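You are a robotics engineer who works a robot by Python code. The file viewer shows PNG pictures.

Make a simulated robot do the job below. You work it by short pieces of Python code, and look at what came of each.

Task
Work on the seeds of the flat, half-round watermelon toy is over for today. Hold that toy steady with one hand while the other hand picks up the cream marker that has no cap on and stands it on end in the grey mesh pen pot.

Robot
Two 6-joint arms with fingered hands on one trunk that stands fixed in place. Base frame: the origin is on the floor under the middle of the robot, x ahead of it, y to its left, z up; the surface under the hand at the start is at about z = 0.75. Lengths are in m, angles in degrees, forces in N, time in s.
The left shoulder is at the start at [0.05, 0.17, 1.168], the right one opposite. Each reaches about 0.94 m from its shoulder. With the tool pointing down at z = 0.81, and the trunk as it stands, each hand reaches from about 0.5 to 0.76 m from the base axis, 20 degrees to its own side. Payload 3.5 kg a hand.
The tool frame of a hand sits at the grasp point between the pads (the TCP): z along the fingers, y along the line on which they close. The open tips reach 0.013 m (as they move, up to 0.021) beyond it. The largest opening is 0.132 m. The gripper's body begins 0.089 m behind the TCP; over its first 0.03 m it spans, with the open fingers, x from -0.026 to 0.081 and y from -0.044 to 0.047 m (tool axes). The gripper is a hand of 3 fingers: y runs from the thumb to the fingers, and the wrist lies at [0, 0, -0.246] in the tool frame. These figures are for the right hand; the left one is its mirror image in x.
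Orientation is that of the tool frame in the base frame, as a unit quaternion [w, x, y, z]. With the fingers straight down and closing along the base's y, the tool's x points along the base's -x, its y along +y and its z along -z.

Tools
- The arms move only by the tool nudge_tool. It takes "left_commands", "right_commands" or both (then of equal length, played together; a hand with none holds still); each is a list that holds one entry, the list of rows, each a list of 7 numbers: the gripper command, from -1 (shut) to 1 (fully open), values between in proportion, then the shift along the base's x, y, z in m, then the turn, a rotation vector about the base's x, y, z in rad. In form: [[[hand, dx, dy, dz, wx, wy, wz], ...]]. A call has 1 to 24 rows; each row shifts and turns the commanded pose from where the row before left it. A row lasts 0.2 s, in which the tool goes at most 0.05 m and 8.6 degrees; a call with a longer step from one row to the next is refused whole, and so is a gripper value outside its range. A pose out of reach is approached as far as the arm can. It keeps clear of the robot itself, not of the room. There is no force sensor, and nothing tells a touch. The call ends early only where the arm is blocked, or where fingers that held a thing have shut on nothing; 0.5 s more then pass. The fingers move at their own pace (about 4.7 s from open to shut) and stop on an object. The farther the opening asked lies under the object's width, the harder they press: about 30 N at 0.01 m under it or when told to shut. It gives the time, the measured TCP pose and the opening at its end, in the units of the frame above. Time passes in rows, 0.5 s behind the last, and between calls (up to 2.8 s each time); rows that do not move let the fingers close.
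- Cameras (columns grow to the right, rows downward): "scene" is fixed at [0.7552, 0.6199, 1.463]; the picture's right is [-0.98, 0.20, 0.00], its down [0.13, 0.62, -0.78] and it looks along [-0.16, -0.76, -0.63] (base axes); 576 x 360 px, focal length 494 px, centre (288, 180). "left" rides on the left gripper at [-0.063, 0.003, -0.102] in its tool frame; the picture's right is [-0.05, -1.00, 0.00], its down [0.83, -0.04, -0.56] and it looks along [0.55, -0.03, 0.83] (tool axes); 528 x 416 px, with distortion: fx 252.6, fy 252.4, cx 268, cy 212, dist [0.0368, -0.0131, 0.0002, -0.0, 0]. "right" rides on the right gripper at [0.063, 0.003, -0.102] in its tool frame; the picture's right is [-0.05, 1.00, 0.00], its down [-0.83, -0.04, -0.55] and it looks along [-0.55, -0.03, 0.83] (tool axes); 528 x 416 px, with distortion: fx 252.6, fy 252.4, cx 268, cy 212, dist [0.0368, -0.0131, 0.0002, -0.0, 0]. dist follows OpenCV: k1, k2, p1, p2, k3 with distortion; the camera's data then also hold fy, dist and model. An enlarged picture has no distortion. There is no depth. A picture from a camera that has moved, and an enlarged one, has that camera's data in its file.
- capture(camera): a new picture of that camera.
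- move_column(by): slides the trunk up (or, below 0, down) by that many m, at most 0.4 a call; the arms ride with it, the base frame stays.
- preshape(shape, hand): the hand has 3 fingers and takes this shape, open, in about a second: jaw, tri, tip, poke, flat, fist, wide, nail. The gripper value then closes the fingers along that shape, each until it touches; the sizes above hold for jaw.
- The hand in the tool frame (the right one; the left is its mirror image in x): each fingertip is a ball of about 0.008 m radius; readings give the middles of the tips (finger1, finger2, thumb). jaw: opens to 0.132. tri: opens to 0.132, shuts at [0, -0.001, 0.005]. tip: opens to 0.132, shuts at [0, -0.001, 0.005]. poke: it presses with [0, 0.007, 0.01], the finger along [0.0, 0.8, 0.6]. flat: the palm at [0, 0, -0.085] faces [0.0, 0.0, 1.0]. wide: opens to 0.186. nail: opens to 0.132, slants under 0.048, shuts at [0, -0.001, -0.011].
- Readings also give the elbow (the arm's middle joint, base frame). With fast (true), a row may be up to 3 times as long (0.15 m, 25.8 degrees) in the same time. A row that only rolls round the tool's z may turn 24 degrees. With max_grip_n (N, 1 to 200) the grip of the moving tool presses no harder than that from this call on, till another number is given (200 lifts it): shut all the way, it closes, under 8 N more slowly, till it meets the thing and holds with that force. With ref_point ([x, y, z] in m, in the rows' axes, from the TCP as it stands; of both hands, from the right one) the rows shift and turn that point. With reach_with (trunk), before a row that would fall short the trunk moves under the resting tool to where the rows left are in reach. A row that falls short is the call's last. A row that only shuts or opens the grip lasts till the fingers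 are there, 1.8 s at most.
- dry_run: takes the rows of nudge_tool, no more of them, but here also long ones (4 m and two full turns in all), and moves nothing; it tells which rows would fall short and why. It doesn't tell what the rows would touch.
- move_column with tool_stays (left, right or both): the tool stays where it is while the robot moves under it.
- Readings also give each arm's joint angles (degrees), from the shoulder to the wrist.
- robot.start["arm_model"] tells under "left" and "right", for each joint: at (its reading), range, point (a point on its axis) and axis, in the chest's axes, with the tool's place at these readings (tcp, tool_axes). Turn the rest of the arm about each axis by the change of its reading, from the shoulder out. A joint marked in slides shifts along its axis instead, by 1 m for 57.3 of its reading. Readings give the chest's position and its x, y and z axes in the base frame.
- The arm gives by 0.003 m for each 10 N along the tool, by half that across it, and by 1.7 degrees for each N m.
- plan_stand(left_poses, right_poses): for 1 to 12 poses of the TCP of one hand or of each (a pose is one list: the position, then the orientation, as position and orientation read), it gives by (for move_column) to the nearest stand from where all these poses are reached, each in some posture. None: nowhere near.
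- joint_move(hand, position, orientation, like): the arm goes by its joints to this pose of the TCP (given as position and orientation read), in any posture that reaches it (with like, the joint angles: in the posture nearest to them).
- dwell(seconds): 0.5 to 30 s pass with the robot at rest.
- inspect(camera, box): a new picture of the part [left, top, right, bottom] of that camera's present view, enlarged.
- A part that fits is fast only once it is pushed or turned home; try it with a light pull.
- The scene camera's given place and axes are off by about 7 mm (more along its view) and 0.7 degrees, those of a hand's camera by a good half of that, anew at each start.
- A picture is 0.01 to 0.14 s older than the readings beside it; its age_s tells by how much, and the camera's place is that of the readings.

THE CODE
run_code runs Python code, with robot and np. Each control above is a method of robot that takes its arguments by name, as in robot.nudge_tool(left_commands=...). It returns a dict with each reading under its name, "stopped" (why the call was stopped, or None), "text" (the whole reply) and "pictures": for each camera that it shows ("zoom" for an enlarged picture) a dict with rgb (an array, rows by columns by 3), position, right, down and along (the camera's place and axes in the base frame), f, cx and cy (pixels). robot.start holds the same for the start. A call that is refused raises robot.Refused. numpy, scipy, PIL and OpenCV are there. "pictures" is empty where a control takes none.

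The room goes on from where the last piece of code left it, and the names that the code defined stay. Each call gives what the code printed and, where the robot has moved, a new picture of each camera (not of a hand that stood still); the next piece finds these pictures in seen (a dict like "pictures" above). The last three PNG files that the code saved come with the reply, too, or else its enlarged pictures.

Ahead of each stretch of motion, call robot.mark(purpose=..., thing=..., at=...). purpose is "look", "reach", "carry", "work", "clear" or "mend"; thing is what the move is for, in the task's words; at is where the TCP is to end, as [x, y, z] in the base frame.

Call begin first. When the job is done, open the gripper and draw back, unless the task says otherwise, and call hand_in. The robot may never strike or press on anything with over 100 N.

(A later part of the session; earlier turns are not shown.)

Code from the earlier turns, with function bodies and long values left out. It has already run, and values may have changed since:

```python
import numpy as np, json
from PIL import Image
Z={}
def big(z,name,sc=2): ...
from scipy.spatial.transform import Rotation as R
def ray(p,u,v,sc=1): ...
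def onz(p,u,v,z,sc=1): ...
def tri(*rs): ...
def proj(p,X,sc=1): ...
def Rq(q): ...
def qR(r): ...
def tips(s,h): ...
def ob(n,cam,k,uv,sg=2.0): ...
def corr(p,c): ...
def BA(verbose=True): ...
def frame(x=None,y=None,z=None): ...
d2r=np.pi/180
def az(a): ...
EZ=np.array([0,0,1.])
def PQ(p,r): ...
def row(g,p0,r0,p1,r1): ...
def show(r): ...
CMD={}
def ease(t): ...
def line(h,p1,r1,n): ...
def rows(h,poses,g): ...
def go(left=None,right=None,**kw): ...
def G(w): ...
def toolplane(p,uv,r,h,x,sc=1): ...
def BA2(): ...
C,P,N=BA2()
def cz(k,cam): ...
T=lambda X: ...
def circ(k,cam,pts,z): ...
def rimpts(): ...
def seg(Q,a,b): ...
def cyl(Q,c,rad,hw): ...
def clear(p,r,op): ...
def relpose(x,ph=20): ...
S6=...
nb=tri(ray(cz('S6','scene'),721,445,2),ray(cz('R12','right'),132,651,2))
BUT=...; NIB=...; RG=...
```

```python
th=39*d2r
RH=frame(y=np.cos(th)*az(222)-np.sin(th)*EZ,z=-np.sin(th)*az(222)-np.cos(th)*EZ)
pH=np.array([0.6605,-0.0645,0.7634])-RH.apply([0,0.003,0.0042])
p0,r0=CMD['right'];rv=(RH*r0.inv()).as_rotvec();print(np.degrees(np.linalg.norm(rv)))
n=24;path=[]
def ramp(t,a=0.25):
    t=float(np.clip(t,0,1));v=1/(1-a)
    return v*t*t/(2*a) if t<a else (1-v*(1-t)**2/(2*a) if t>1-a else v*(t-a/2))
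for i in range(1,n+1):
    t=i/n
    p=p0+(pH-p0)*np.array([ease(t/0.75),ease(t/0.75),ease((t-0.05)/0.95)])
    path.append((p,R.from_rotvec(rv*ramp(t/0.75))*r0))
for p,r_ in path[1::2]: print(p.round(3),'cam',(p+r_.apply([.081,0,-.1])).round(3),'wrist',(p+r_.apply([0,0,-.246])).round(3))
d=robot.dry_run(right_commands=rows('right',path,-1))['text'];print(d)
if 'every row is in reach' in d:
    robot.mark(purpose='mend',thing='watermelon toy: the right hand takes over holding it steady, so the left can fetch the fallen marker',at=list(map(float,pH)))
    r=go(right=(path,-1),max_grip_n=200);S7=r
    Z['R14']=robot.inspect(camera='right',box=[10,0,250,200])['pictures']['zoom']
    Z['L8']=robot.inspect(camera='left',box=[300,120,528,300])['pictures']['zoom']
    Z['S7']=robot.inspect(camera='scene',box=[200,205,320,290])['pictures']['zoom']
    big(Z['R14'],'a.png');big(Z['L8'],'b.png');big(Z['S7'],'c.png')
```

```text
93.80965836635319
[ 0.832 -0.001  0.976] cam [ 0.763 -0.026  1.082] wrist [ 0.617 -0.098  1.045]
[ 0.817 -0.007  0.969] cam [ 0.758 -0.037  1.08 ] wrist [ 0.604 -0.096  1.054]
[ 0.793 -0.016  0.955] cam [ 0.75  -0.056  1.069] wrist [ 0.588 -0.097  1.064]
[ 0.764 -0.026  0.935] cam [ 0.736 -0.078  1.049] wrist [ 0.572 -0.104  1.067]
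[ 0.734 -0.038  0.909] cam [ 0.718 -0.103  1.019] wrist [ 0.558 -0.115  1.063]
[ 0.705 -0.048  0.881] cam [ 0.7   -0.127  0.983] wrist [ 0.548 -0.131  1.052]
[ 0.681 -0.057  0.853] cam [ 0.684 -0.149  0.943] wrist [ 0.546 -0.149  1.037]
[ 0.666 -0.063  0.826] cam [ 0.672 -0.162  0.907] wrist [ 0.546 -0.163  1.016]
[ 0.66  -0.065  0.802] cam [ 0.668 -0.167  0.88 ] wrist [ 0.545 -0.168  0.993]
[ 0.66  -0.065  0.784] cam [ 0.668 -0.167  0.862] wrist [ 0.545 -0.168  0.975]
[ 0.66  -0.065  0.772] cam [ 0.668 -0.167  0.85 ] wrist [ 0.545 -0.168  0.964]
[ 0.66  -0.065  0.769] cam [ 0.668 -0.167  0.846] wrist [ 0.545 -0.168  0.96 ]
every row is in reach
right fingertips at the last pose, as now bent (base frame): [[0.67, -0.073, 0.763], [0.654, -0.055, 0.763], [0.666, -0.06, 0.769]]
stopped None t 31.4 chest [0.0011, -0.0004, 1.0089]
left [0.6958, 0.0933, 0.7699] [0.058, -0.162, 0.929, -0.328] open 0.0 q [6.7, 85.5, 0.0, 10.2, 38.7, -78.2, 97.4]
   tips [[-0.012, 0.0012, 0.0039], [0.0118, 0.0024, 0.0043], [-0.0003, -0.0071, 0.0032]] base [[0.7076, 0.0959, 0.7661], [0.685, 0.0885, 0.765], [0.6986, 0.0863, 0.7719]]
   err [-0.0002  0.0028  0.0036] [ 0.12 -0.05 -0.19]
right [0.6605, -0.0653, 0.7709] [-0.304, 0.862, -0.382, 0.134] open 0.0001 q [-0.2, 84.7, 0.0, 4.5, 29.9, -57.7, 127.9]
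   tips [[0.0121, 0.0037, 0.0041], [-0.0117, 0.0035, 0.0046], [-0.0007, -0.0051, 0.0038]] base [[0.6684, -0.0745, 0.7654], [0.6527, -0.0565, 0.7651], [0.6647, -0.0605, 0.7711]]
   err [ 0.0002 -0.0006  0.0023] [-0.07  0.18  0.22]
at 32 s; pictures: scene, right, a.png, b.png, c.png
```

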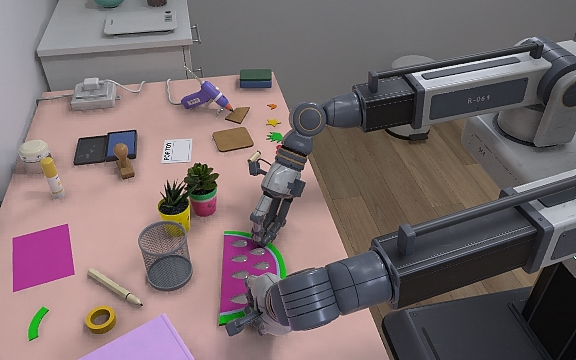

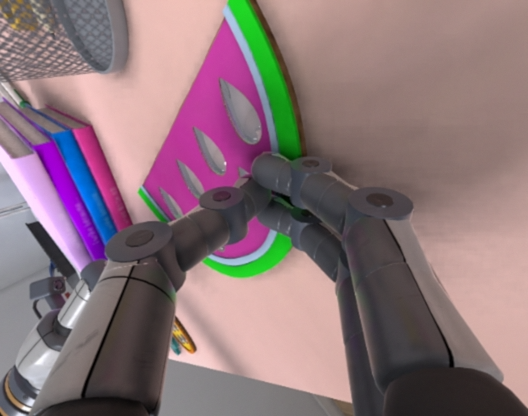

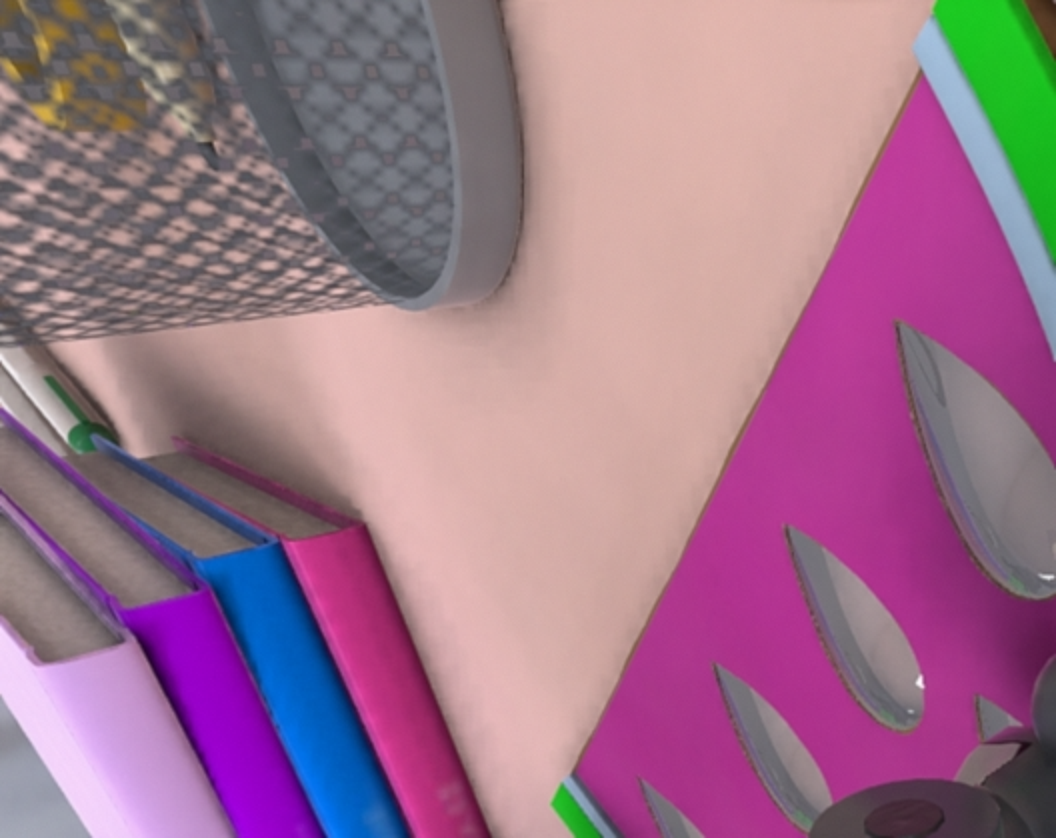

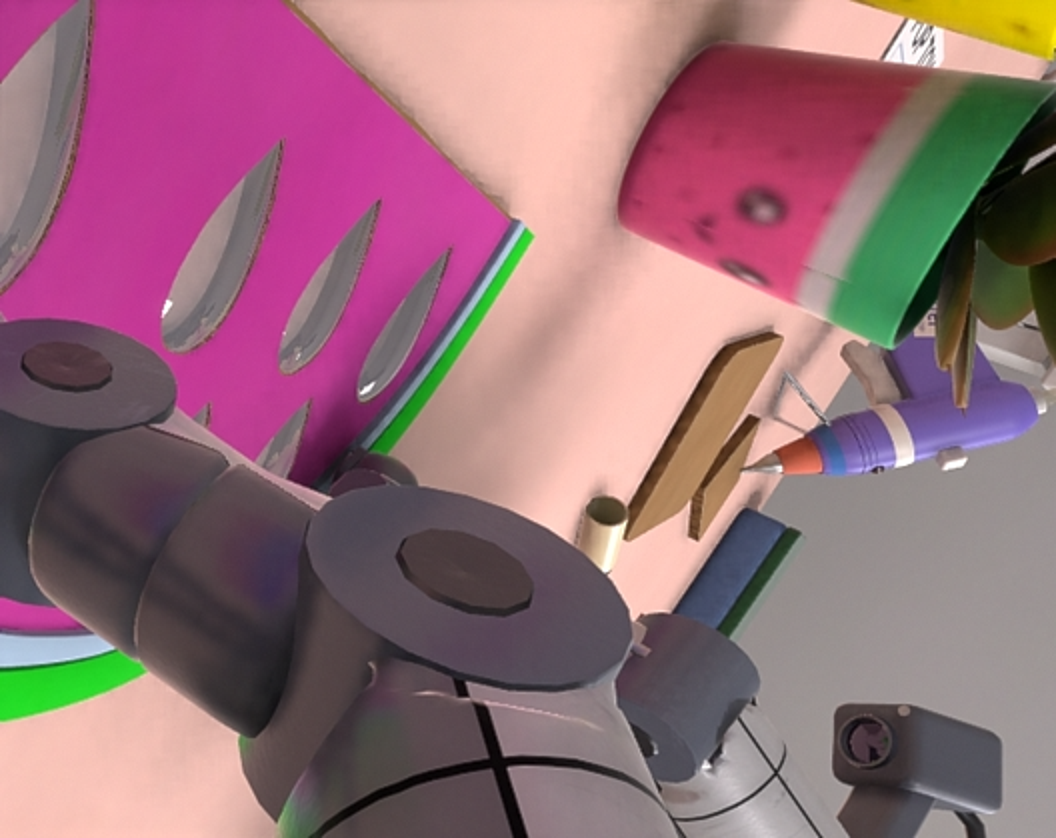

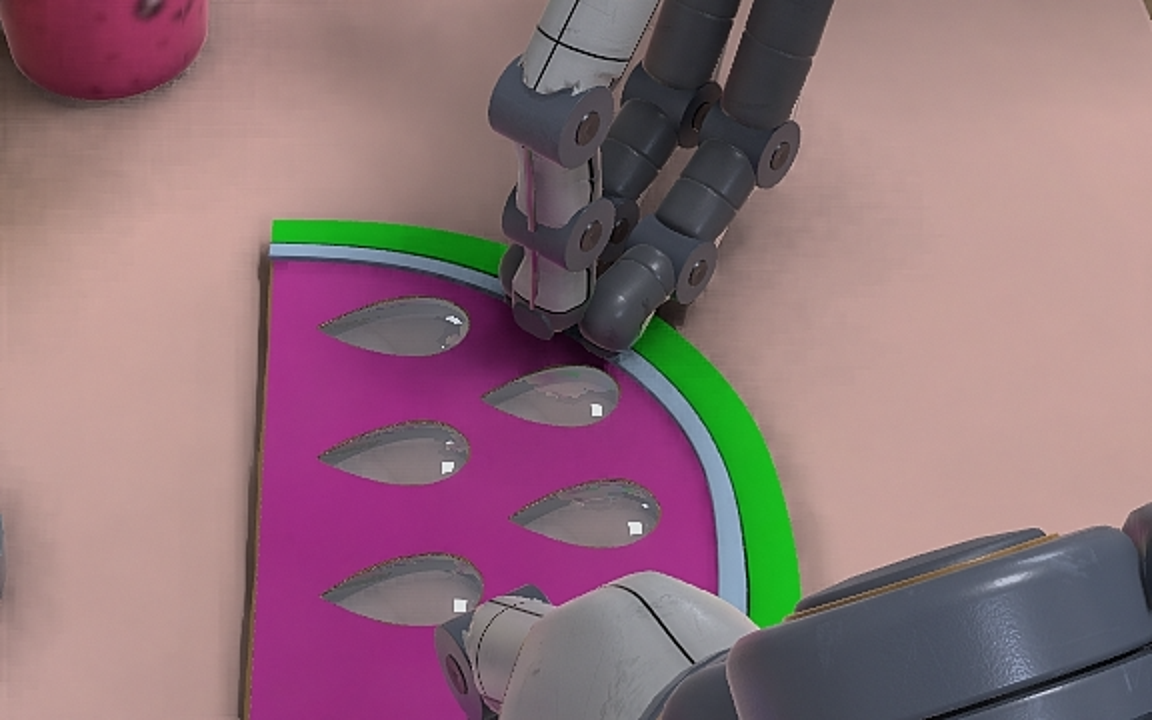

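```python
c=cz('R14','right')
print('check seeds',onz(c,898,320,0.7573,2),P['s1'],onz(c,787,523,0.7573,2),P['s2'],onz(c,640,777,0.7573,2),P['s4'],onz(c,552,802,0.7585,2),P['cp'])
print('nib',onz(c,216,168,0.7585,2))
print('top corner',tri(ray(c,40,662,2),ray(cz('S6','scene'),891,505,2)))
print('pink bottom',onz(c,365,523,0.752,2),onz(c,487,825,0.752,2),onz(c,175,436,0.752,2))
for n,uv,z in (('pink top',(285,541),.770),('blue bot',(279,540),.770),('blue top',(200,560),.787),('purple bot',(208,586),.787),('purple top',(124,610),.805),('lil bot',(131,640),.805),('lil top',(40,662),.822)): print(n,onz(c,*uv,z,2))
c=cz('R13','right')
for n,uvs,z in (('pink',[(0,742),(355,684)],.753),('blue bot',[(0,676),(385,624)],.770),('purple bot',[(0,584),(415,572)],.787),('lil bot',[(0,515),(430,536)],.805)):
    print(n,[onz(c,*uv,z,2) for uv in uvs])
```

```text
check seeds [ 0.7217 -0.0729  0.7573] [ 0.7198 -0.0733  0.7574] [ 0.7259 -0.0329  0.7573] [ 0.7243 -0.0334  0.7573] [0.7377 0.0618 0.7573] [0.7364 0.0613 0.7575] [0.7603 0.1105 0.7585] [0.7574 0.1071 0.7576]
nib [0.8858 0.045  0.7585]
top corner (array([0.8378, 0.1192, 0.8255]), [0.000736808274891123, 0.0007368082748909252])
pink bottom [0.8515 0.116  0.752 ] [0.7933 0.1874 0.752 ] [0.9648 0.2061 0.752 ]
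pink top [0.8531 0.1181 0.77  ]
blue bot [0.8564 0.1216 0.77  ]
blue top [0.8574 0.1237 0.787 ]
purple bot [0.8566 0.1329 0.787 ]
purple top [0.8555 0.1325 0.805 ]
lil bot [0.859  0.1496 0.805 ]
lil top [0.8681 0.1622 0.822 ]
pink [array([0.7288, 0.2599, 0.753 ]), array([0.7809, 0.1932, 0.753 ])]
blue bot [array([0.7406, 0.2609, 0.77  ]), array([0.7949, 0.1879, 0.77  ])]
purple bot [array([0.7563, 0.2684, 0.787 ]), array([0.8067, 0.1805, 0.787 ])]
lil bot [array([0.7678, 0.2678, 0.805 ]), array([0.8124, 0.1715, 0.805 ])]
at 32 s; pictures: none, as the robot has not moved
```

```python
def leanL(th,a):
    th*=d2r;return frame(y=np.cos(th)*az(a)-np.sin(th)*EZ,z=-np.sin(th)*az(a)-np.cos(th)*EZ)
RD=leanL(56,151)
pA=np.array([0.775,0.095,0.85])
p0,r0=CMD['left'];rv=(RD*r0.inv()).as_rotvec();n=14;path=[]
for i in range(1,n+1):
    t=i/n;u=(t-0.2)/0.8
    path.append((p0+(pA-p0)*np.array([ease(u),ease(u),ease(t/0.7)]),R.from_rotvec(rv*ease(u))*r0))
d=robot.dry_run(left_commands=rows('left',path,-1))['text'];print(d)
if 'every row is in reach' in d:
    robot.mark(purpose='mend',thing='fallen cream marker: reach through the gap to rake it back',at=[0.915,0.01,0.80])
    r=go(left=(path,-1))
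    r=robot.preshape(shape='flat',hand='left');show(r);S8=r
```

```text
every row is in reach
left fingertips at the last pose, as now bent (base frame): [[0.783, 0.107, 0.849], [0.771, 0.086, 0.849], [0.781, 0.095, 0.857]]
stopped None t 37.3 chest [0.0012, -0.0004, 1.0089]
left [0.7743, 0.0958, 0.8525] [0.237, -0.447, 0.762, -0.405] open 0.0 q [2.8, 88.2, 0.0, 7.3, 39.3, -43.9, 130.2]
   tips [[-0.0112, 0.0014, 0.004], [0.0118, 0.0024, 0.0043], [-0.0002, -0.006, 0.0019]] base [[0.782, 0.1043, 0.8491], [0.7705, 0.0844, 0.8481], [0.7787, 0.0936, 0.8564]]
   err [-0.0007  0.0008  0.0025] [-0.02  0.07 -0.23]
right [0.6606, -0.0654, 0.7709] [-0.304, 0.862, -0.382, 0.134] open 0.0001 q [-0.2, 84.7, 0.0, 4.5, 29.9, -57.7, 127.9]
   tips [[0.0124, 0.0022, 0.0053], [-0.0117, 0.0035, 0.0046], [-0.0007, -0.0051, 0.0038]] base [[0.6701, -0.0735, 0.7654], [0.6528, -0.0566, 0.7651], [0.6648, -0.0606, 0.7711]]
   err [ 0.0003 -0.0007  0.0023] [-0.07  0.18  0.22]
stopped None t 38.3 chest [0.0012, -0.0004, 1.0089]
left [0.7743, 0.096, 0.8523] [0.239, -0.446, 0.761, -0.405] open 0.0 q [2.8, 88.1, 0.0, 7.3, 39.4, -43.8, 130.0]
   tips [[-0.0119, 0.0198, 0.0157], [0.0115, 0.0198, 0.0155], [0.0, 0.0189, 0.0047]] base [[0.7819, 0.1055, 0.8271], [0.7703, 0.0851, 0.8272], [0.7685, 0.0993, 0.834]]
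   err [-0.0007  0.001   0.0023] [ 0.06 -0.18 -0.18]
right [0.6606, -0.0654, 0.7709] [-0.304, 0.862, -0.382, 0.134] open 0.0001 q [-0.2, 84.7, 0.0, 4.5, 29.9, -57.7, 127.9]
   tips [[0.0124, 0.0022, 0.0053], [-0.0117, 0.0035, 0.0046], [-0.0007, -0.0051, 0.0038]] base [[0.6701, -0.0735, 0.7654], [0.6528, -0.0566, 0.7651], [0.6648, -0.0606, 0.7711]]
   err [ 0.0003 -0.0007  0.0023] [-0.07  0.18  0.22]
at 38 s; pictures: scene, left
```

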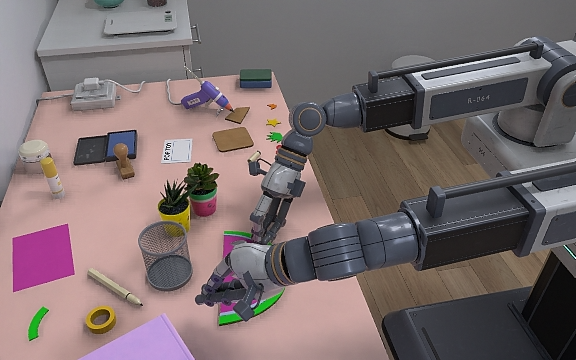

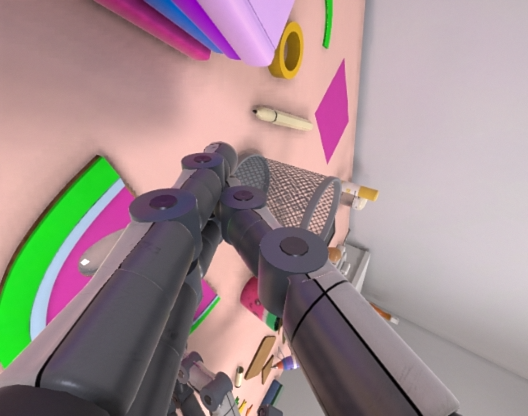

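```python
seen8=dict(seen)
Z['L9']=robot.inspect(camera='left',box=[170,0,340,140])['pictures']['zoom']
Z['S8']=robot.inspect(camera='scene',box=[185,240,305,330])['pictures']['zoom']
Z['Rf']=robot.capture(camera='right')['pictures']['right']
from PIL import ImageDraw
def overlay(k,cam,pts,name,sc=2,col='red'):
    im=Image.fromarray(Z[k]['rgb']);im=im.resize((im.width*sc,im.height*sc),Image.BICUBIC);dr=ImageDraw.Draw(im)
    for i,(u,v) in enumerate(proj(cz(k,cam),pts,sc)): dr.ellipse([u-3,v-3,u+3,v+3],fill=col);dr.text((u+4,v),str(i),fill='yellow')
    im.save(name)
cb=np.array([[x,y,z] for x,z in ((-.066,-.089),(-.081,-.112),(-.047,-.102),(-.062,-.125)) for y in (-.009,.015)])
W=Rq(S8['left_orientation']).apply(cb)+S8['left_position']
big(Z['L9'],'a.png');overlay('S8','scene',W,'b.png');overlay('Rf','right',W,'c.png')
```

```text
at 41 s; pictures: a.png, b.png, c.png
```

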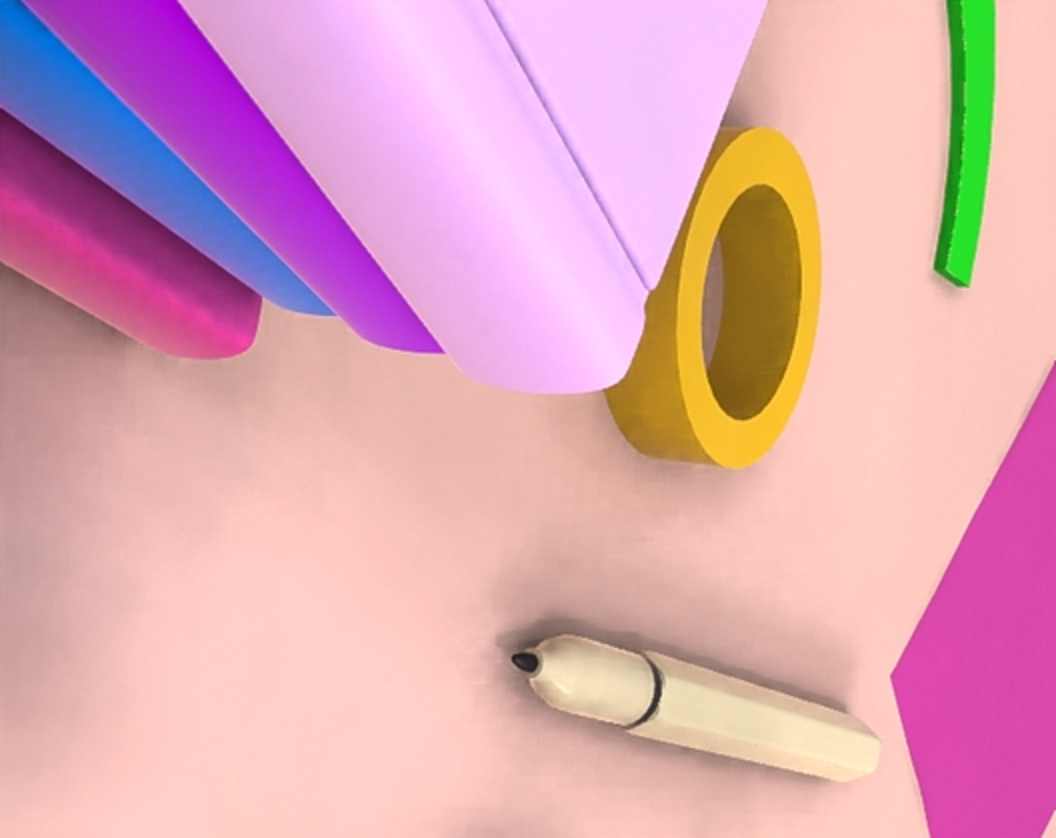

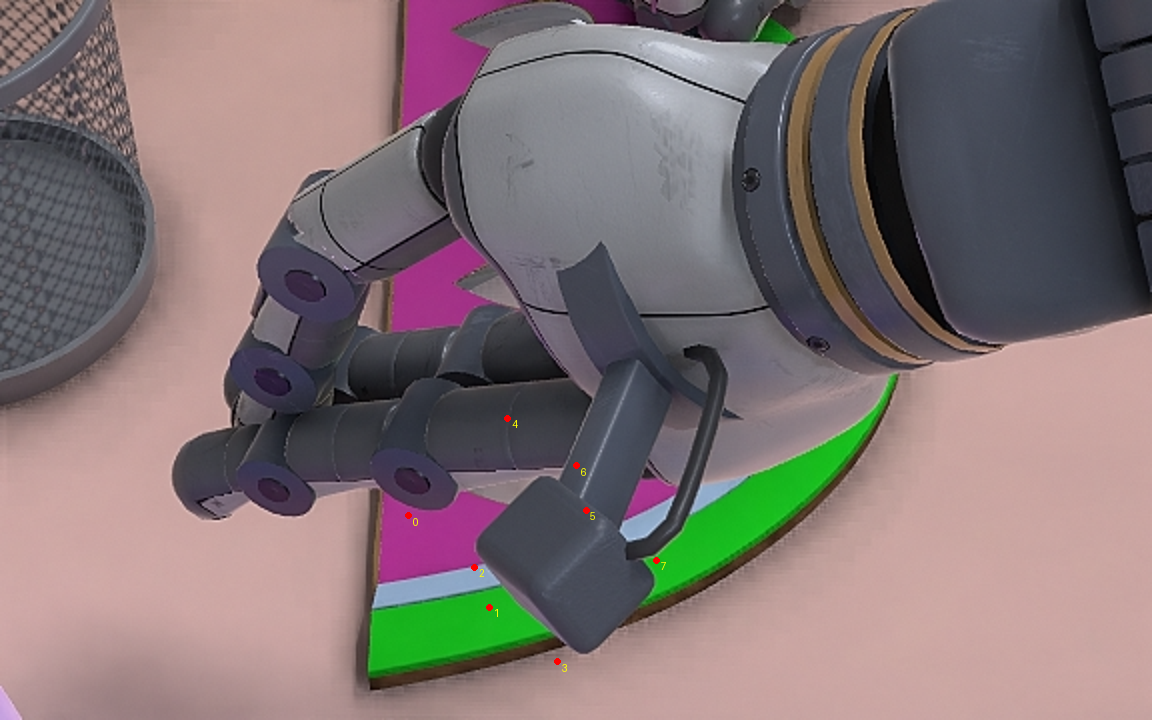

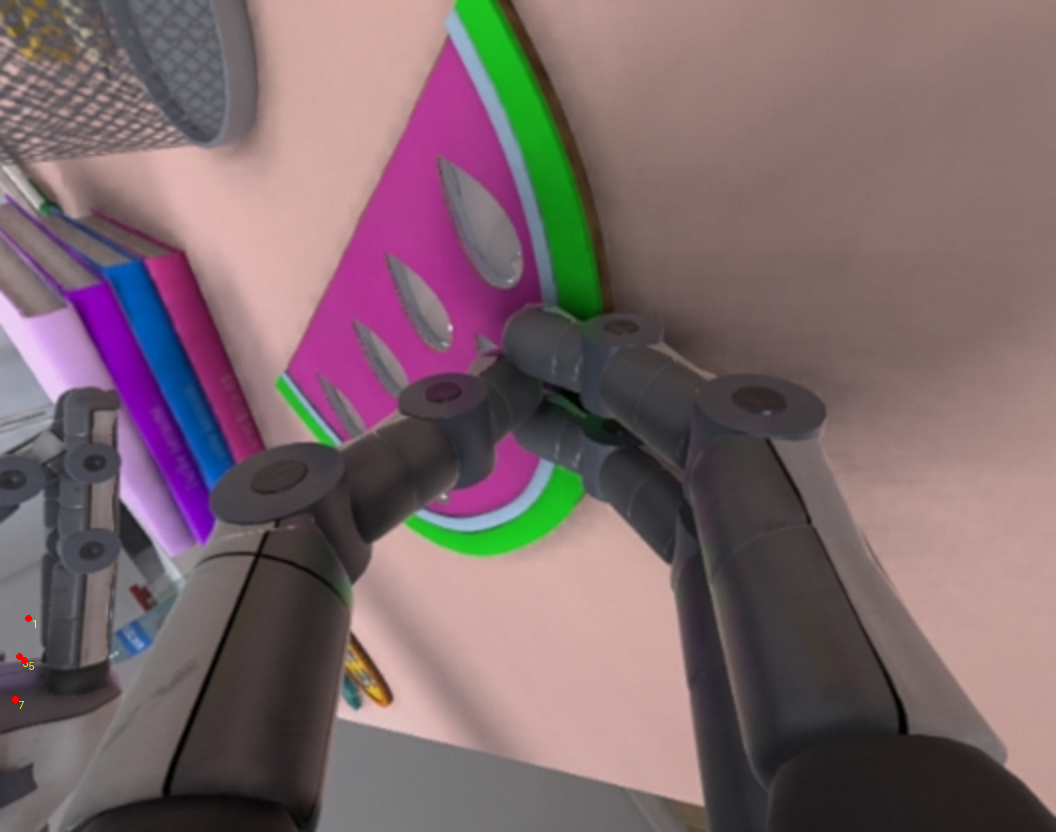

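```python
from matplotlib.path import Path as MP
```

```text
Traceback (most recent call last):
  File "code33", line 2, in <module>
    from matplotlib.path import Path as MP
ModuleNotFoundError: No module named 'matplotlib'
at 41 s; pictures: none, as the robot has not moved
```

```python
print('nib',tri(ray(cz('L9','left'),513,657,2),ray(cz('S6','scene'),721,445,2)))
print('book groove corner',tri(ray(cz('L9','left'),651,291,2),ray(cz('S6','scene'),853,527,2)))
print('paper',tri(ray(cz('L9','left'),890,677,2),ray(cz('S6','scene'),175,195,2)))
print('pink corner',onz(cz('L9','left'),200,358,0.761,2),'blue',onz(cz('L9','left'),320,316,0.778,2),'purple',onz(cz('L9','left'),430,353,0.797,2))
def prism(Q,poly,z0,z1):
    poly=np.array(poly);ds=[];ins=np.ones(len(Q),bool)
    for a,b in zip(poly,np.roll(poly,-1,0)):
        t=np.clip((Q[:,:2]-a)@(b-a)/((b-a)@(b-a)),0,1);ds.append(np.linalg.norm(Q[:,:2]-a-t[:,None]*(b-a),axis=1))
        ins&=((b-a)[0]*(Q[:,1]-a[1])-(b-a)[1]*(Q[:,0]-a[0]))>0
    u=np.min(ds,0)*np.where(ins,-1,1);v=np.maximum(Q[:,2]-z1,z0-Q[:,2])
    return np.hypot(np.maximum(u,0),np.maximum(v,0))+np.minimum(np.maximum(u,v),0)
def vcyl(Q,c,rad,z1):
    u=np.hypot(Q[:,0]-c[0],Q[:,1]-c[1])-rad;v=Q[:,2]-z1
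    return np.hypot(np.maximum(u,0),np.maximum(v,0))+np.minimum(np.maximum(u,v),0)
def book(c,e):
    c=np.array(c);d=np.array(e)-c;d/=np.linalg.norm(d);n=np.array([d[1],-d[0]]);return [c,c+.15*n,c+.15*n+.21*d,c+.21*d]
BOOKS=[(book((.845,.111),(.726,.258)),.752,.771),(book((.845,.111),(.737,.258)),.771,.79),(book((.840,.113),(.753,.264)),.79,.808),(book((.834,.116),(.764,.262)),.808,.826)]
TOY=[(.7262,-.1093),(.7585,.110),(.712,.106),(.673,.092),(.6447,.068),(.6265,.031),(.624,-.014),(.631,-.043),(.6475,-.069),(.6715,-.09),(.70,-.103)]
def obst(Q):
    return dict(pot=vcyl(Q,(.835,-.0235),.0415,.848),books=np.min([prism(Q,*b) for b in BOOKS],0),tape=vcyl(Q,(.9496,.061),.023,.767),toy=prism(Q,TOY,.74,.758),table=Q[:,2]-.7518)
def chain(pts,rad,n=8):
    pts=np.array(pts,float);return np.concatenate([np.c_[np.linspace(a,b,n),np.full(n,r_)] for a,b,r_ in zip(pts[:-1],pts[1:],rad)])
def body():
    B=[[x,y,z,.004] for x in np.linspace(-.024,.024,5) for y in np.linspace(-.04,.043,9) for z in np.linspace(-.16,-.091,8)]
    B+=[[0,0,z,.036] for z in np.linspace(-.2,-.15,6)]+[[0,0,z,.055] for z in (-.22,-.246)]
    B+=[[x,y,z,.001] for x,z in ((-.072,-.097),(-.085,-.117),(-.053,-.108),(-.066,-.13)) for y in (-.011,.003,.017)]
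    return np.r_[np.array(B),chain([(-.028,0,-.13),(-.06,0,-.122)],[.009])]
FLAT=np.r_[body(),*[chain([(x,.02,.0156),(x,.021,-.009),(x,.023,-.042),(x,.026,-.089)],[.0085,.0105,.0115]) for x in (-.012,.012)],chain([(0,0,0),(0,-.012,-.015),(0,-.035,-.04),(0,-.028,-.089)],[.01,.011,.013])]
def check(path,M,sy=.17):
    out={};w=0
    for p,r_ in path:
        Q=r_.apply(M[:,:3])+p
        for k,v in obst(Q).items(): out[k]=min(out.get(k,9),float((v-M[:,3]).min()))
        w=max(w,np.linalg.norm(p+r_.apply([0,0,-.246])-[.0505,sy,1.0095]))
    return {k:round(v,4) for k,v in out.items()},round(float(w),4)
TF=np.array([0,0.0198,0.0156])
def rakeR(th,a,ro): return leanL(th,a)*R.from_rotvec([0,0,ro*d2r])
mdir=az(-45.6);NIB=np.array([0.882,0.0446,0.7583]);K0=NIB+0.027*mdir
for th_,a__,ro in ((52,146,0),(52,146,5),(52,146,-5),(53,145,5),(52,148,5)):
    r_=rakeR(th_,a__,ro);p=np.r_[K0[:2],.7635]-r_.apply(TF)
    print(th_,a__,ro,r_.apply([-1,0,0]),check([(p,r_)],FLAT),check([(p+s_*az(149),r_) for s_ in np.linspace(0,.1,21)],FLAT))
```

```text
nib (array([0.8819, 0.0447, 0.7592]), [0.00043826934122203525, 0.00043826934122200316])
book groove corner (array([0.8445, 0.123 , 0.8253]), [0.0002645652683467549, 0.00026456526834670366])
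paper (array([ 1.0073, -0.058 ,  0.753 ]), [0.000906936109667326, 0.0009069361096673766])
pink corner [0.8482 0.1096 0.761 ] blue [0.8517 0.1134 0.778 ] purple [0.8461 0.1143 0.797 ]
52 146 0 [0.5592 0.829  0.    ] ({'pot': 0.0133, 'books': 0.008, 'tape': 0.0178, 'toy': 0.0715, 'table': 0.003}, 0.694) ({'pot': 0.0128, 'books': 0.008, 'tape': 0.0178, 'toy': 0.028, 'table': 0.003}, 0.694)
52 146 5 [0.6015 0.7959 0.0687] ({'pot': 0.0135, 'books': 0.0079, 'tape': 0.0176, 'toy': 0.0701, 'table': 0.0022}, 0.6931) ({'pot': 0.013, 'books': 0.0079, 'tape': 0.0176, 'toy': 0.027, 'table': 0.0022}, 0.6931)
52 146 -5 [ 0.5126  0.8559 -0.0687] ({'pot': 0.0132, 'books': 0.0031, 'tape': 0.0181, 'toy': 0.0731, 'table': 0.0022}, 0.6949) ({'pot': 0.0128, 'books': 0.0031, 'tape': 0.0181, 'toy': 0.0289, 'table': 0.0022}, 0.6949)
53 145 5 [0.6144 0.7859 0.0696] ({'pot': 0.014, 'books': 0.0061, 'tape': 0.0175, 'toy': 0.0685, 'table': 0.0022}, 0.6926) ({'pot': 0.0134, 'books': 0.0061, 'tape': 0.0175, 'toy': 0.0263, 'table': 0.0022}, 0.6926)
52 148 5 [0.5734 0.8164 0.0687] ({'pot': 0.0125, 'books': 0.0115, 'tape': 0.0177, 'toy': 0.0696, 'table': 0.0022}, 0.6898) ({'pot': 0.0123, 'books': 0.0115, 'tape': 0.0177, 'toy': 0.0269, 'table': 0.0022}, 0.6898)
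at 41 s; pictures: none, as the robot has not moved
```

```python
OFF=np.array([-0.0005,0.001,0.002])
RK=rakeR(52,147.5,4)
pK=np.r_[K0[:2],0.776]-RK.apply(TF)-OFF
path=line('left',pK,RK,14)
ck=check([(p+OFF,r_) for p,r_ in path],FLAT);print(ck)
d=robot.dry_run(left_commands=rows('left',path,G(0.026)))['text'];print(d)
if 'every row is in reach' in d and min(ck[0].values())>0.008:
    robot.mark(purpose='mend',thing='fallen cream marker: lay two fingertips on it',at=list(map(float,pK-0.012*EZ)))
    r=go(left=(path,G(0.026)));S9=r
    Z['L10']=robot.inspect(camera='left',box=[150,80,330,220])['pictures']['zoom']
    Z['S9']=robot.inspect(camera='scene',box=[80,245,190,325])['pictures']['zoom']
    big(Z['L10'],'a.png');big(Z['S9'],'b.png')
```

```text
({'pot': 0.012, 'books': 0.0117, 'tape': 0.0194, 'toy': 0.0611, 'table': 0.0149}, 0.6897)
every row is in reach
left fingertips at the last pose, as now bent (base frame): [[0.908, 0.037, 0.777], [0.893, 0.018, 0.773], [0.892, 0.033, 0.788]]
stopped None t 46.1 chest [0.0013, -0.0004, 1.0089]
left [0.8999, 0.0256, 0.8037] [0.224, -0.403, 0.804, -0.375] open 0.0 q [-3.4, 85.6, 0.0, 15.4, 34.3, -42.9, 130.2]
   tips [[-0.0119, 0.0198, 0.0157], [0.012, 0.0213, 0.0161], [-0.0002, 0.0179, -0.0003]] base [[0.9076, 0.0365, 0.7792], [0.8934, 0.0174, 0.7764], [0.8912, 0.0329, 0.7899]]
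   err [-0.0006  0.0024  0.0045] [ 0.25  0.06 -0.17]
right [0.6606, -0.0654, 0.7708] [-0.305, 0.862, -0.382, 0.134] open 0.0001 q [-0.2, 84.7, 0.0, 4.5, 29.9, -57.7, 127.9]
   tips [[0.0124, 0.0022, 0.0053], [-0.0117, 0.0035, 0.0046], [0.0007, -0.0059, 0.004]] base [[0.6701, -0.0735, 0.7653], [0.6529, -0.0566, 0.765], [0.6663, -0.0611, 0.7714]]
   err [ 0.0003 -0.0007  0.0022] [0.03 0.14 0.24]
at 46 s; pictures: scene, left, a.png, b.png
```

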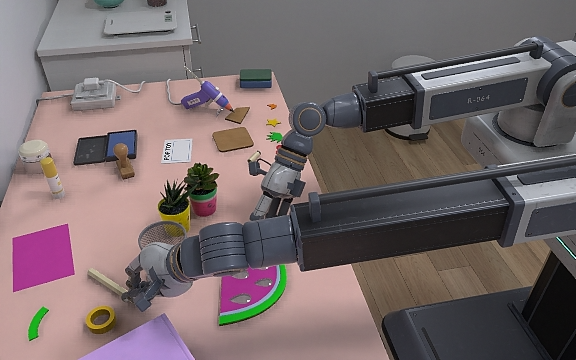

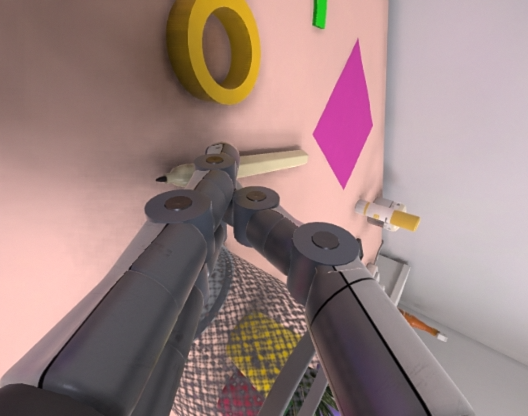

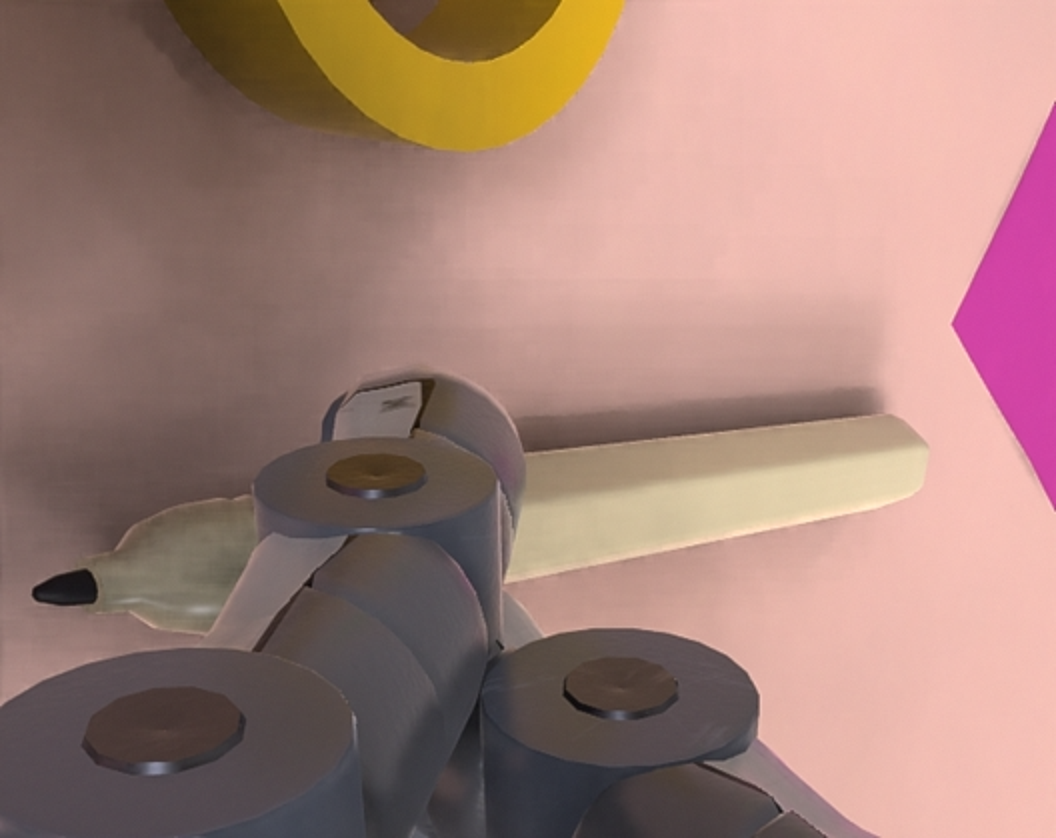

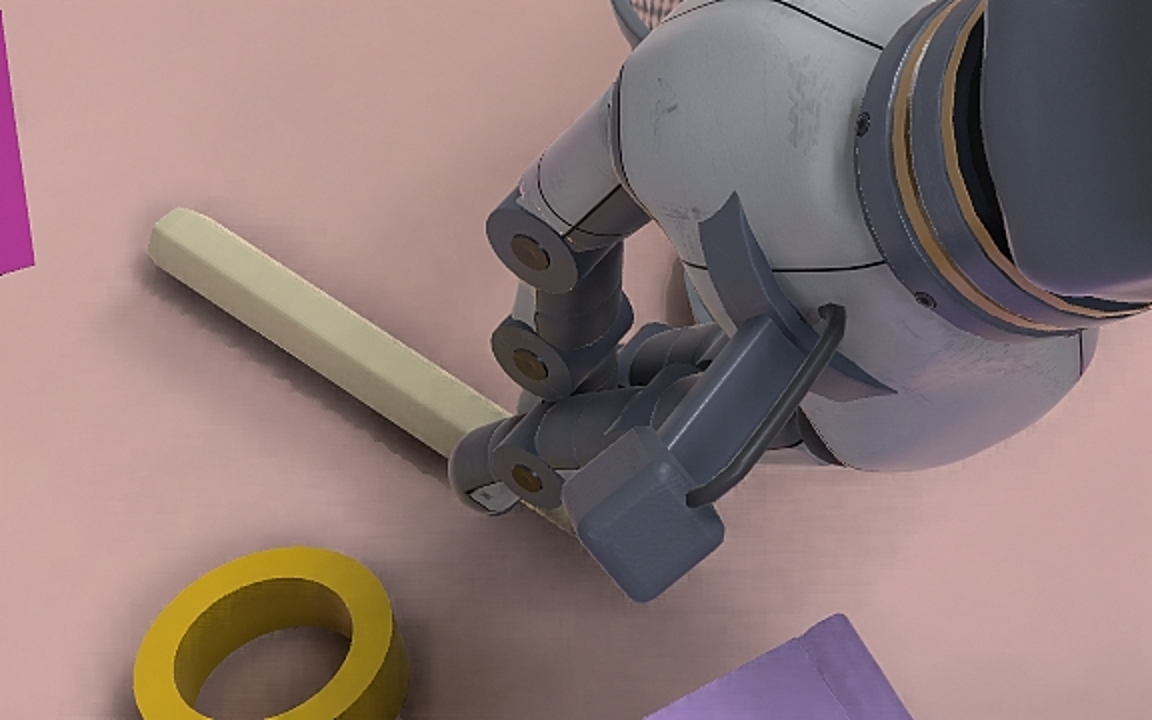

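```python
print('nib',tri(ray(cz('L10','left'),32,594,2),ray(cz('S6','scene'),721,445,2)))
print('paper',tri(ray(cz('L10','left'),951,324,2),ray(cz('S6','scene'),175,195,2)))
print('butt',tri(ray(cz('L10','left'),908,457,2),ray(cz('S6','scene'),291,164,2)))
f1=tri(ray(cz('L10','left'),426,472,2),ray(cz('S9','scene'),490,472,2));print('f1',f1)
Rt=Rq(S9['left_orientation']);print(Rt.inv().apply(f1[0]-S9['left_position']))
mid=f1[0]+Rt.apply([0.012,0,0]);print('mid',mid,'along',(mid-NIB)@mdir,'lat',(mid-NIB)@az(44.4))
mid2=tips(S9,'left')[:2].mean(0);print('mid read',mid2,(mid2-NIB)@mdir,(mid2-NIB)@az(44.4))
```

```text
nib (array([0.8841, 0.0378, 0.7499]), [0.00042944888182566525, 0.0004294488818255319])
paper (array([ 1.0077, -0.0582,  0.7521]), [0.00039544227924394174, 0.00039544227924409733])
butt (array([ 0.9796, -0.0544,  0.7605]), [0.0004039957814399538, 0.00040399578143990875])
f1 (array([0.9079, 0.0365, 0.7783]), [0.0006658746975198242, 0.0006658746975196811])
[-0.0121  0.0203  0.0164]
mid [0.901  0.0267 0.7776] along 0.026081516432138865 lat 0.0011105928264912126
mid read [0.9005 0.0269 0.7778] 0.025596198628884872 0.0008833497559460877
at 46 s; pictures: none, as the robot has not moved
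```

```python
from scipy.interpolate import PchipInterpolator, CubicSpline
CMD['left']=(np.array(S9['left_position']),CMD['left'][1])
TF=np.array([0,0.0204,0.016])
WP=np.array([(0.9007,0.0255),(0.86,0.054),(0.82,0.084),(0.785,0.114),(0.755,0.138),(0.70,0.167),(0.605,0.198)])
sW=np.r_[0,np.cumsum(np.linalg.norm(np.diff(WP,axis=0),axis=1))];print(sW)
cs=CubicSpline(sW,WP,bc_type='natural')
fth=PchipInterpolator([0,.1,.2,sW[-1]],[52,48,44,38]);faz=PchipInterpolator([0,.05,.15,.25,sW[-1]],[147.5,151,151,158,166]);fro=PchipInterpolator([0,.08,sW[-1]],[4,1,0])
def rake(s_,z):
    r_=rakeR(float(fth(s_)),float(faz(s_)),float(fro(s_)));return np.r_[cs(s_),z]-r_.apply(TF),r_
print(check([rake(s_,.764) for s_ in np.linspace(0,sW[-1],80)],FLAT))
path=line('left',*rake(0,.7638),4)+[rake(0,.7638)]+[rake(0.09*ramp(i/12),.7638) for i in range(1,13)]
ck=check(path,FLAT);print(ck)
d=robot.dry_run(left_commands=rows('left',path,G(0.026)))['text'];print(d)
if 'every row is in reach' in d and min(ck[0]['pot'],ck[0]['books'])>0.007:
    robot.mark(purpose='mend',thing='fallen cream marker: rake it back into reach',at=list(map(float,rake(sW[-1],.764)[0])))
    r=go(left=(path,G(0.026)));S10=r
    Z['L11']=robot.inspect(camera='left',box=[150,80,370,250])['pictures']['zoom']
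    Z['S10']=robot.inspect(camera='scene',box=[105,245,235,335])['pictures']['zoom']
    Z['R15']=robot.inspect(camera='right',box=[0,50,150,190])['pictures']['zoom']
    big(Z['L11'],'a.png');big(Z['S10'],'b.png');big(Z['R15'],'c.png')
```

```text
[0.     0.0497 0.0997 0.1458 0.1842 0.2464 0.3463]
({'pot': 0.0127, 'books': 0.011, 'tape': 0.0178, 'toy': 0.0021, 'table': 0.0036}, 0.6905)
({'pot': 0.0127, 'books': 0.0104, 'tape': 0.0177, 'toy': 0.0383, 'table': 0.0034}, 0.6905)
every row is in reach
left fingertips at the last pose, as now bent (base frame): [[0.835, 0.088, 0.763], [0.822, 0.068, 0.761], [0.819, 0.084, 0.774]]
stopped None t 52.4 chest [0.0012, -0.0004, 1.0089]
left [0.8292, 0.0766, 0.7879] [0.212, -0.453, 0.792, -0.351] open 0.0 q [-0.3, 84.8, 0.0, 11.5, 30.8, -44.5, 135.6]
   tips [[-0.0119, 0.0186, 0.0159], [0.012, 0.0213, 0.0161], [0.0004, 0.017, 0.0003]] base [[0.835, 0.0875, 0.7637], [0.8216, 0.0677, 0.7611], [0.8195, 0.082, 0.775]]
   err [ 0.0004 -0.0003 -0.0018] [ 0.29 -0.16 -0.39]
right [0.6607, -0.0654, 0.7707] [-0.304, 0.862, -0.382, 0.134] open 0.0001 q [-0.2, 84.7, 0.0, 4.5, 29.9, -57.7, 127.9]
   tips [[0.0118, 0.0022, 0.0054], [-0.0117, 0.0035, 0.0046], [0.0007, -0.0059, 0.004]] base [[0.6699, -0.073, 0.7651], [0.6529, -0.0566, 0.7649], [0.6664, -0.0611, 0.7713]]
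   err [ 0.0004 -0.0007  0.0021] [-0.07  0.18  0.22]
at 53 s; pictures: scene, left, a.png, b.png, c.png
```

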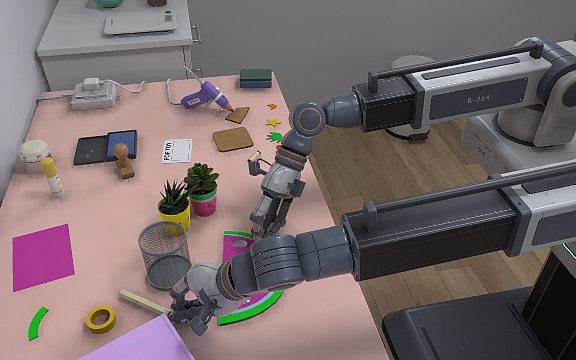

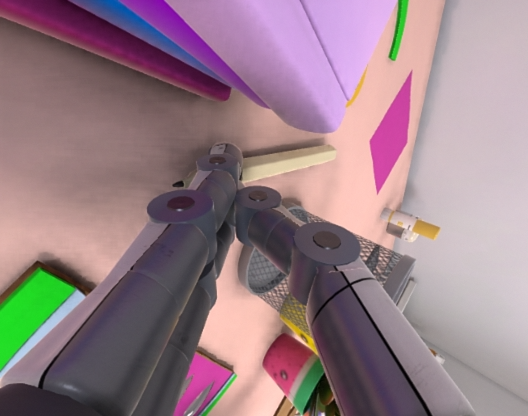

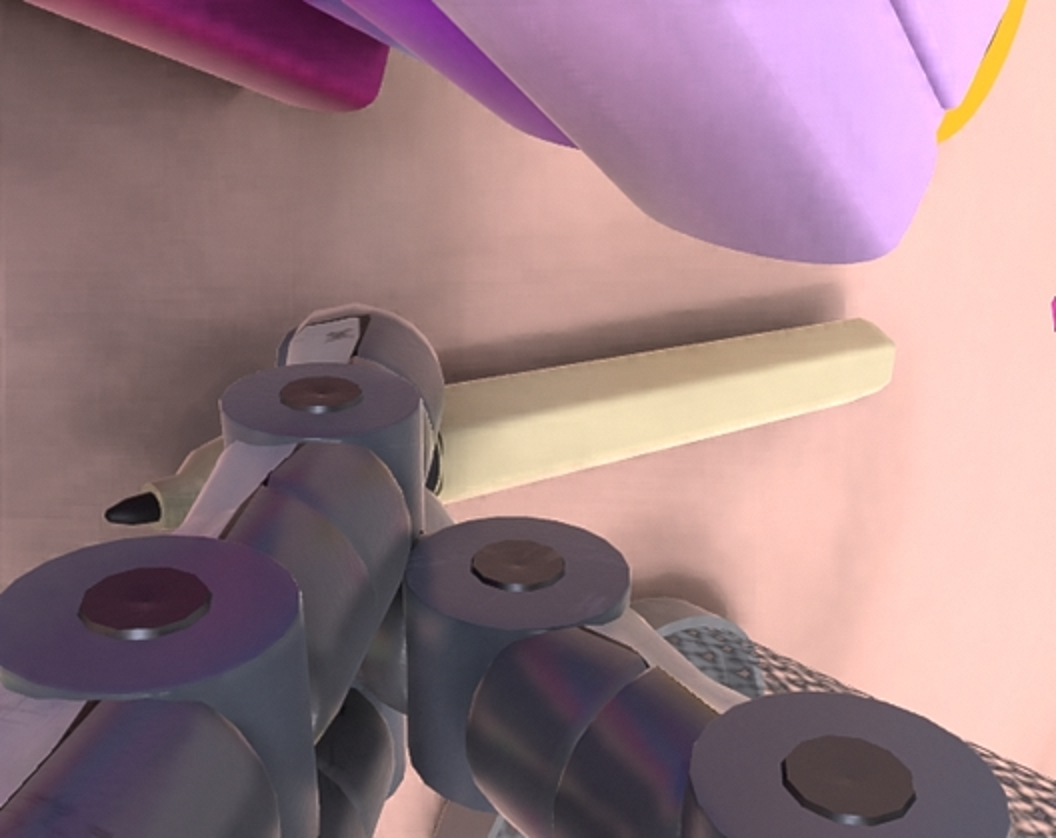

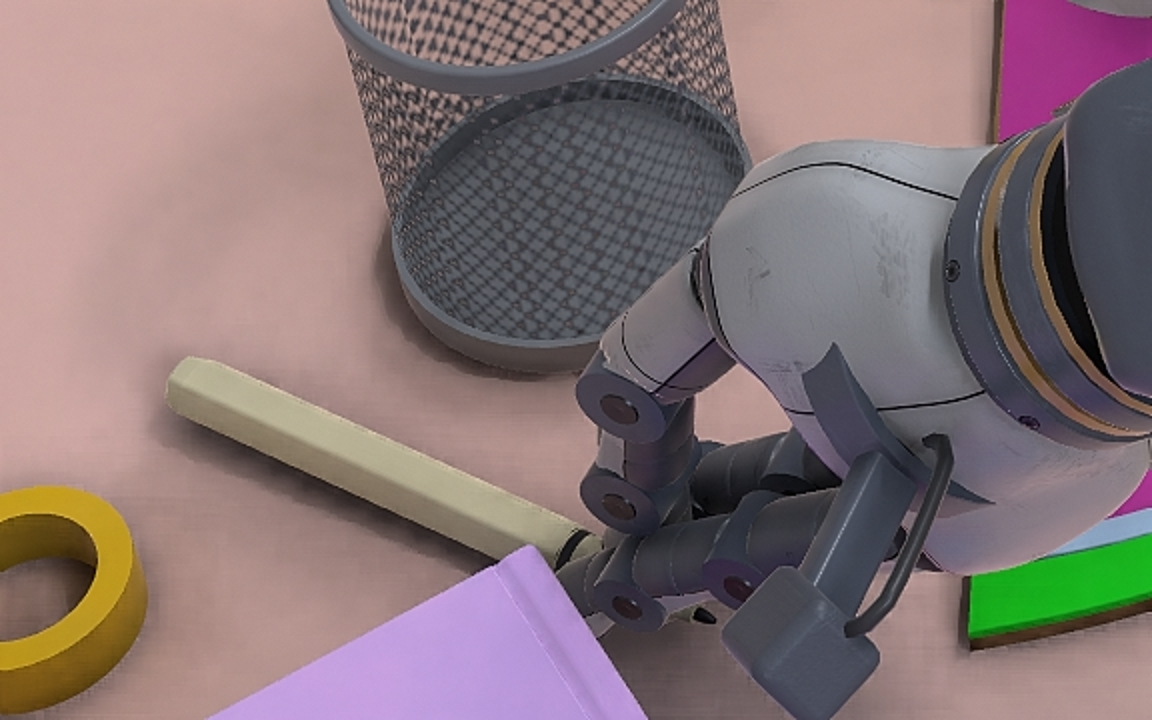

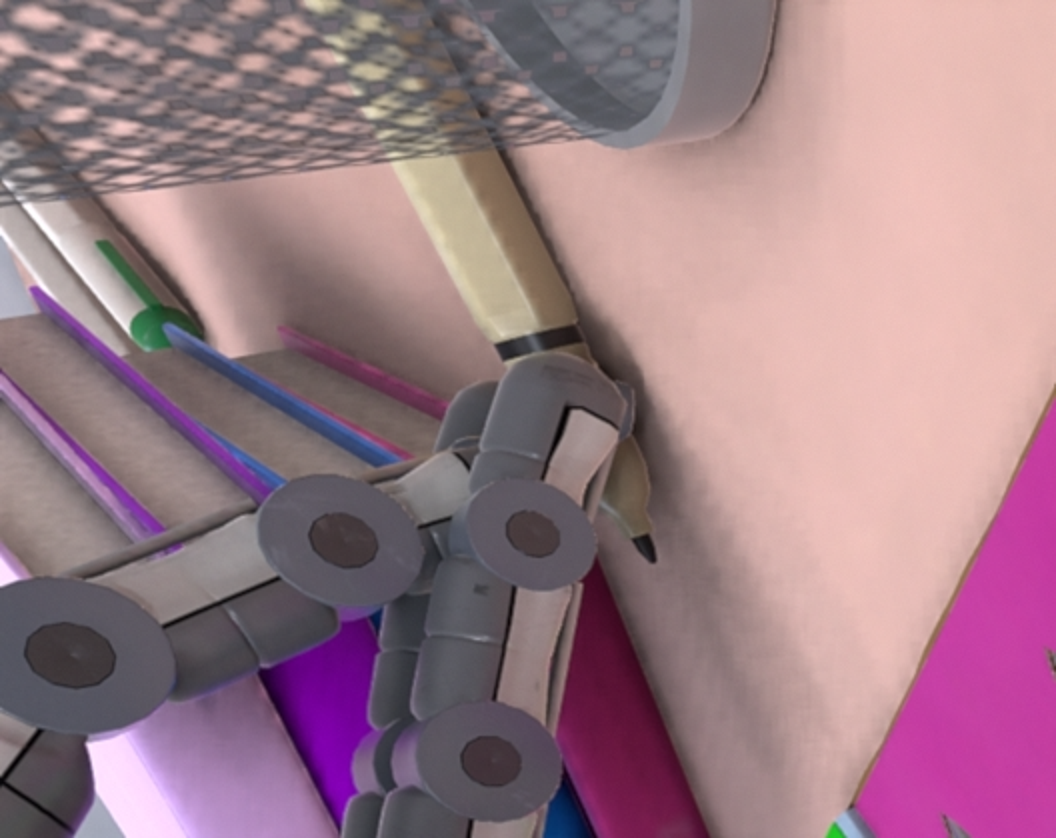

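```python
WP=np.array([(0.9007,0.0255),(0.86,0.054),(0.8205,0.0845),(0.788,0.118),(0.758,0.1445),(0.70,0.174),(0.607,0.203)])
sW=np.r_[0,np.cumsum(np.linalg.norm(np.diff(WP,axis=0),axis=1))]
cs=CubicSpline(sW,WP,bc_type='natural')
fth=PchipInterpolator([0,.1,.2,sW[-1]],[52,48,44,38]);faz=PchipInterpolator([0,.05,.15,.25,sW[-1]],[147.5,151,149,153,163]);fro=PchipInterpolator([0,.08,sW[-1]],[4,1,0])
path=[rake(0.09+(sW[-1]-0.09)*ramp(i/24,0.15),.7640+0.0006*i/24) for i in range(1,25)]
ck=check(path,FLAT);print(ck)
for skew in (-9,0):
    o={}
    for s_ in np.linspace(.09,sW[-1],40):
        Q=np.r_[cs(s_),.759]+np.linspace(-.026,.114,15)[:,None]*az(float(faz(s_))-180+skew)
        for k,v in obst(Q).items(): o[k]=round(min(o.get(k,9),float(v.min())-.007),4)
    print(skew,o)
d=robot.dry_run(left_commands=rows('left',path,G(0.026)))['text'];print(d)
if 'every row is in reach' in d and min(ck[0]['pot'],ck[0]['books'],ck[0]['toy'])>0.005:
    r=go(left=(path,G(0.026)));S11=r
    Z['L12']=robot.inspect(camera='left',box=[150,80,400,250])['pictures']['zoom']
    big(Z['L12'],'a.png')
```

```text
({'pot': 0.0437, 'books': 0.0159, 'tape': 0.0892, 'toy': 0.0079, 'table': 0.0041}, 0.6201)
-9 {'pot': 0.0263, 'books': 0.0222, 'tape': 0.0328, 'toy': 0.0064, 'table': 0.0002}
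0 {'pot': 0.0363, 'books': 0.0053, 'tape': 0.0151, 'toy': 0.013, 'table': 0.0002}
every row is in reach
left fingertips at the last pose, as now bent (base frame): [[0.612, 0.215, 0.763], [0.604, 0.192, 0.762], [0.601, 0.205, 0.777]]
stopped None t 60.2 chest [0.0011, -0.0003, 1.0089]
left [0.6131, 0.2009, 0.7901] [0.191, -0.561, 0.762, -0.261] open 0.0 q [10.2, 86.7, 0.0, 0.4, 20.4, -54.0, 145.3]
   tips [[-0.0119, 0.0186, 0.0159], [0.012, 0.0213, 0.0161], [0.0, 0.0185, 0.0]] base [[0.6119, 0.2137, 0.7661], [0.6028, 0.1915, 0.7644], [0.5991, 0.2052, 0.7788]]
   err [ 0.0001 -0.0003  0.0003] [-0.02  0.28 -0.31]
right [0.6608, -0.0654, 0.7708] [-0.304, 0.862, -0.382, 0.134] open 0.0001 q [-0.2, 84.7, 0.0, 4.5, 29.9, -57.7, 127.9]
   tips [[0.0118, 0.0022, 0.0054], [-0.0117, 0.0035, 0.0046], [0.0007, -0.0059, 0.004]] base [[0.67, -0.073, 0.7652], [0.653, -0.0566, 0.765], [0.6665, -0.0611, 0.7714]]
   err [ 0.0005 -0.0007  0.0022] [-0.07  0.18  0.22]
at 60 s; pictures: scene, left, a.png
```

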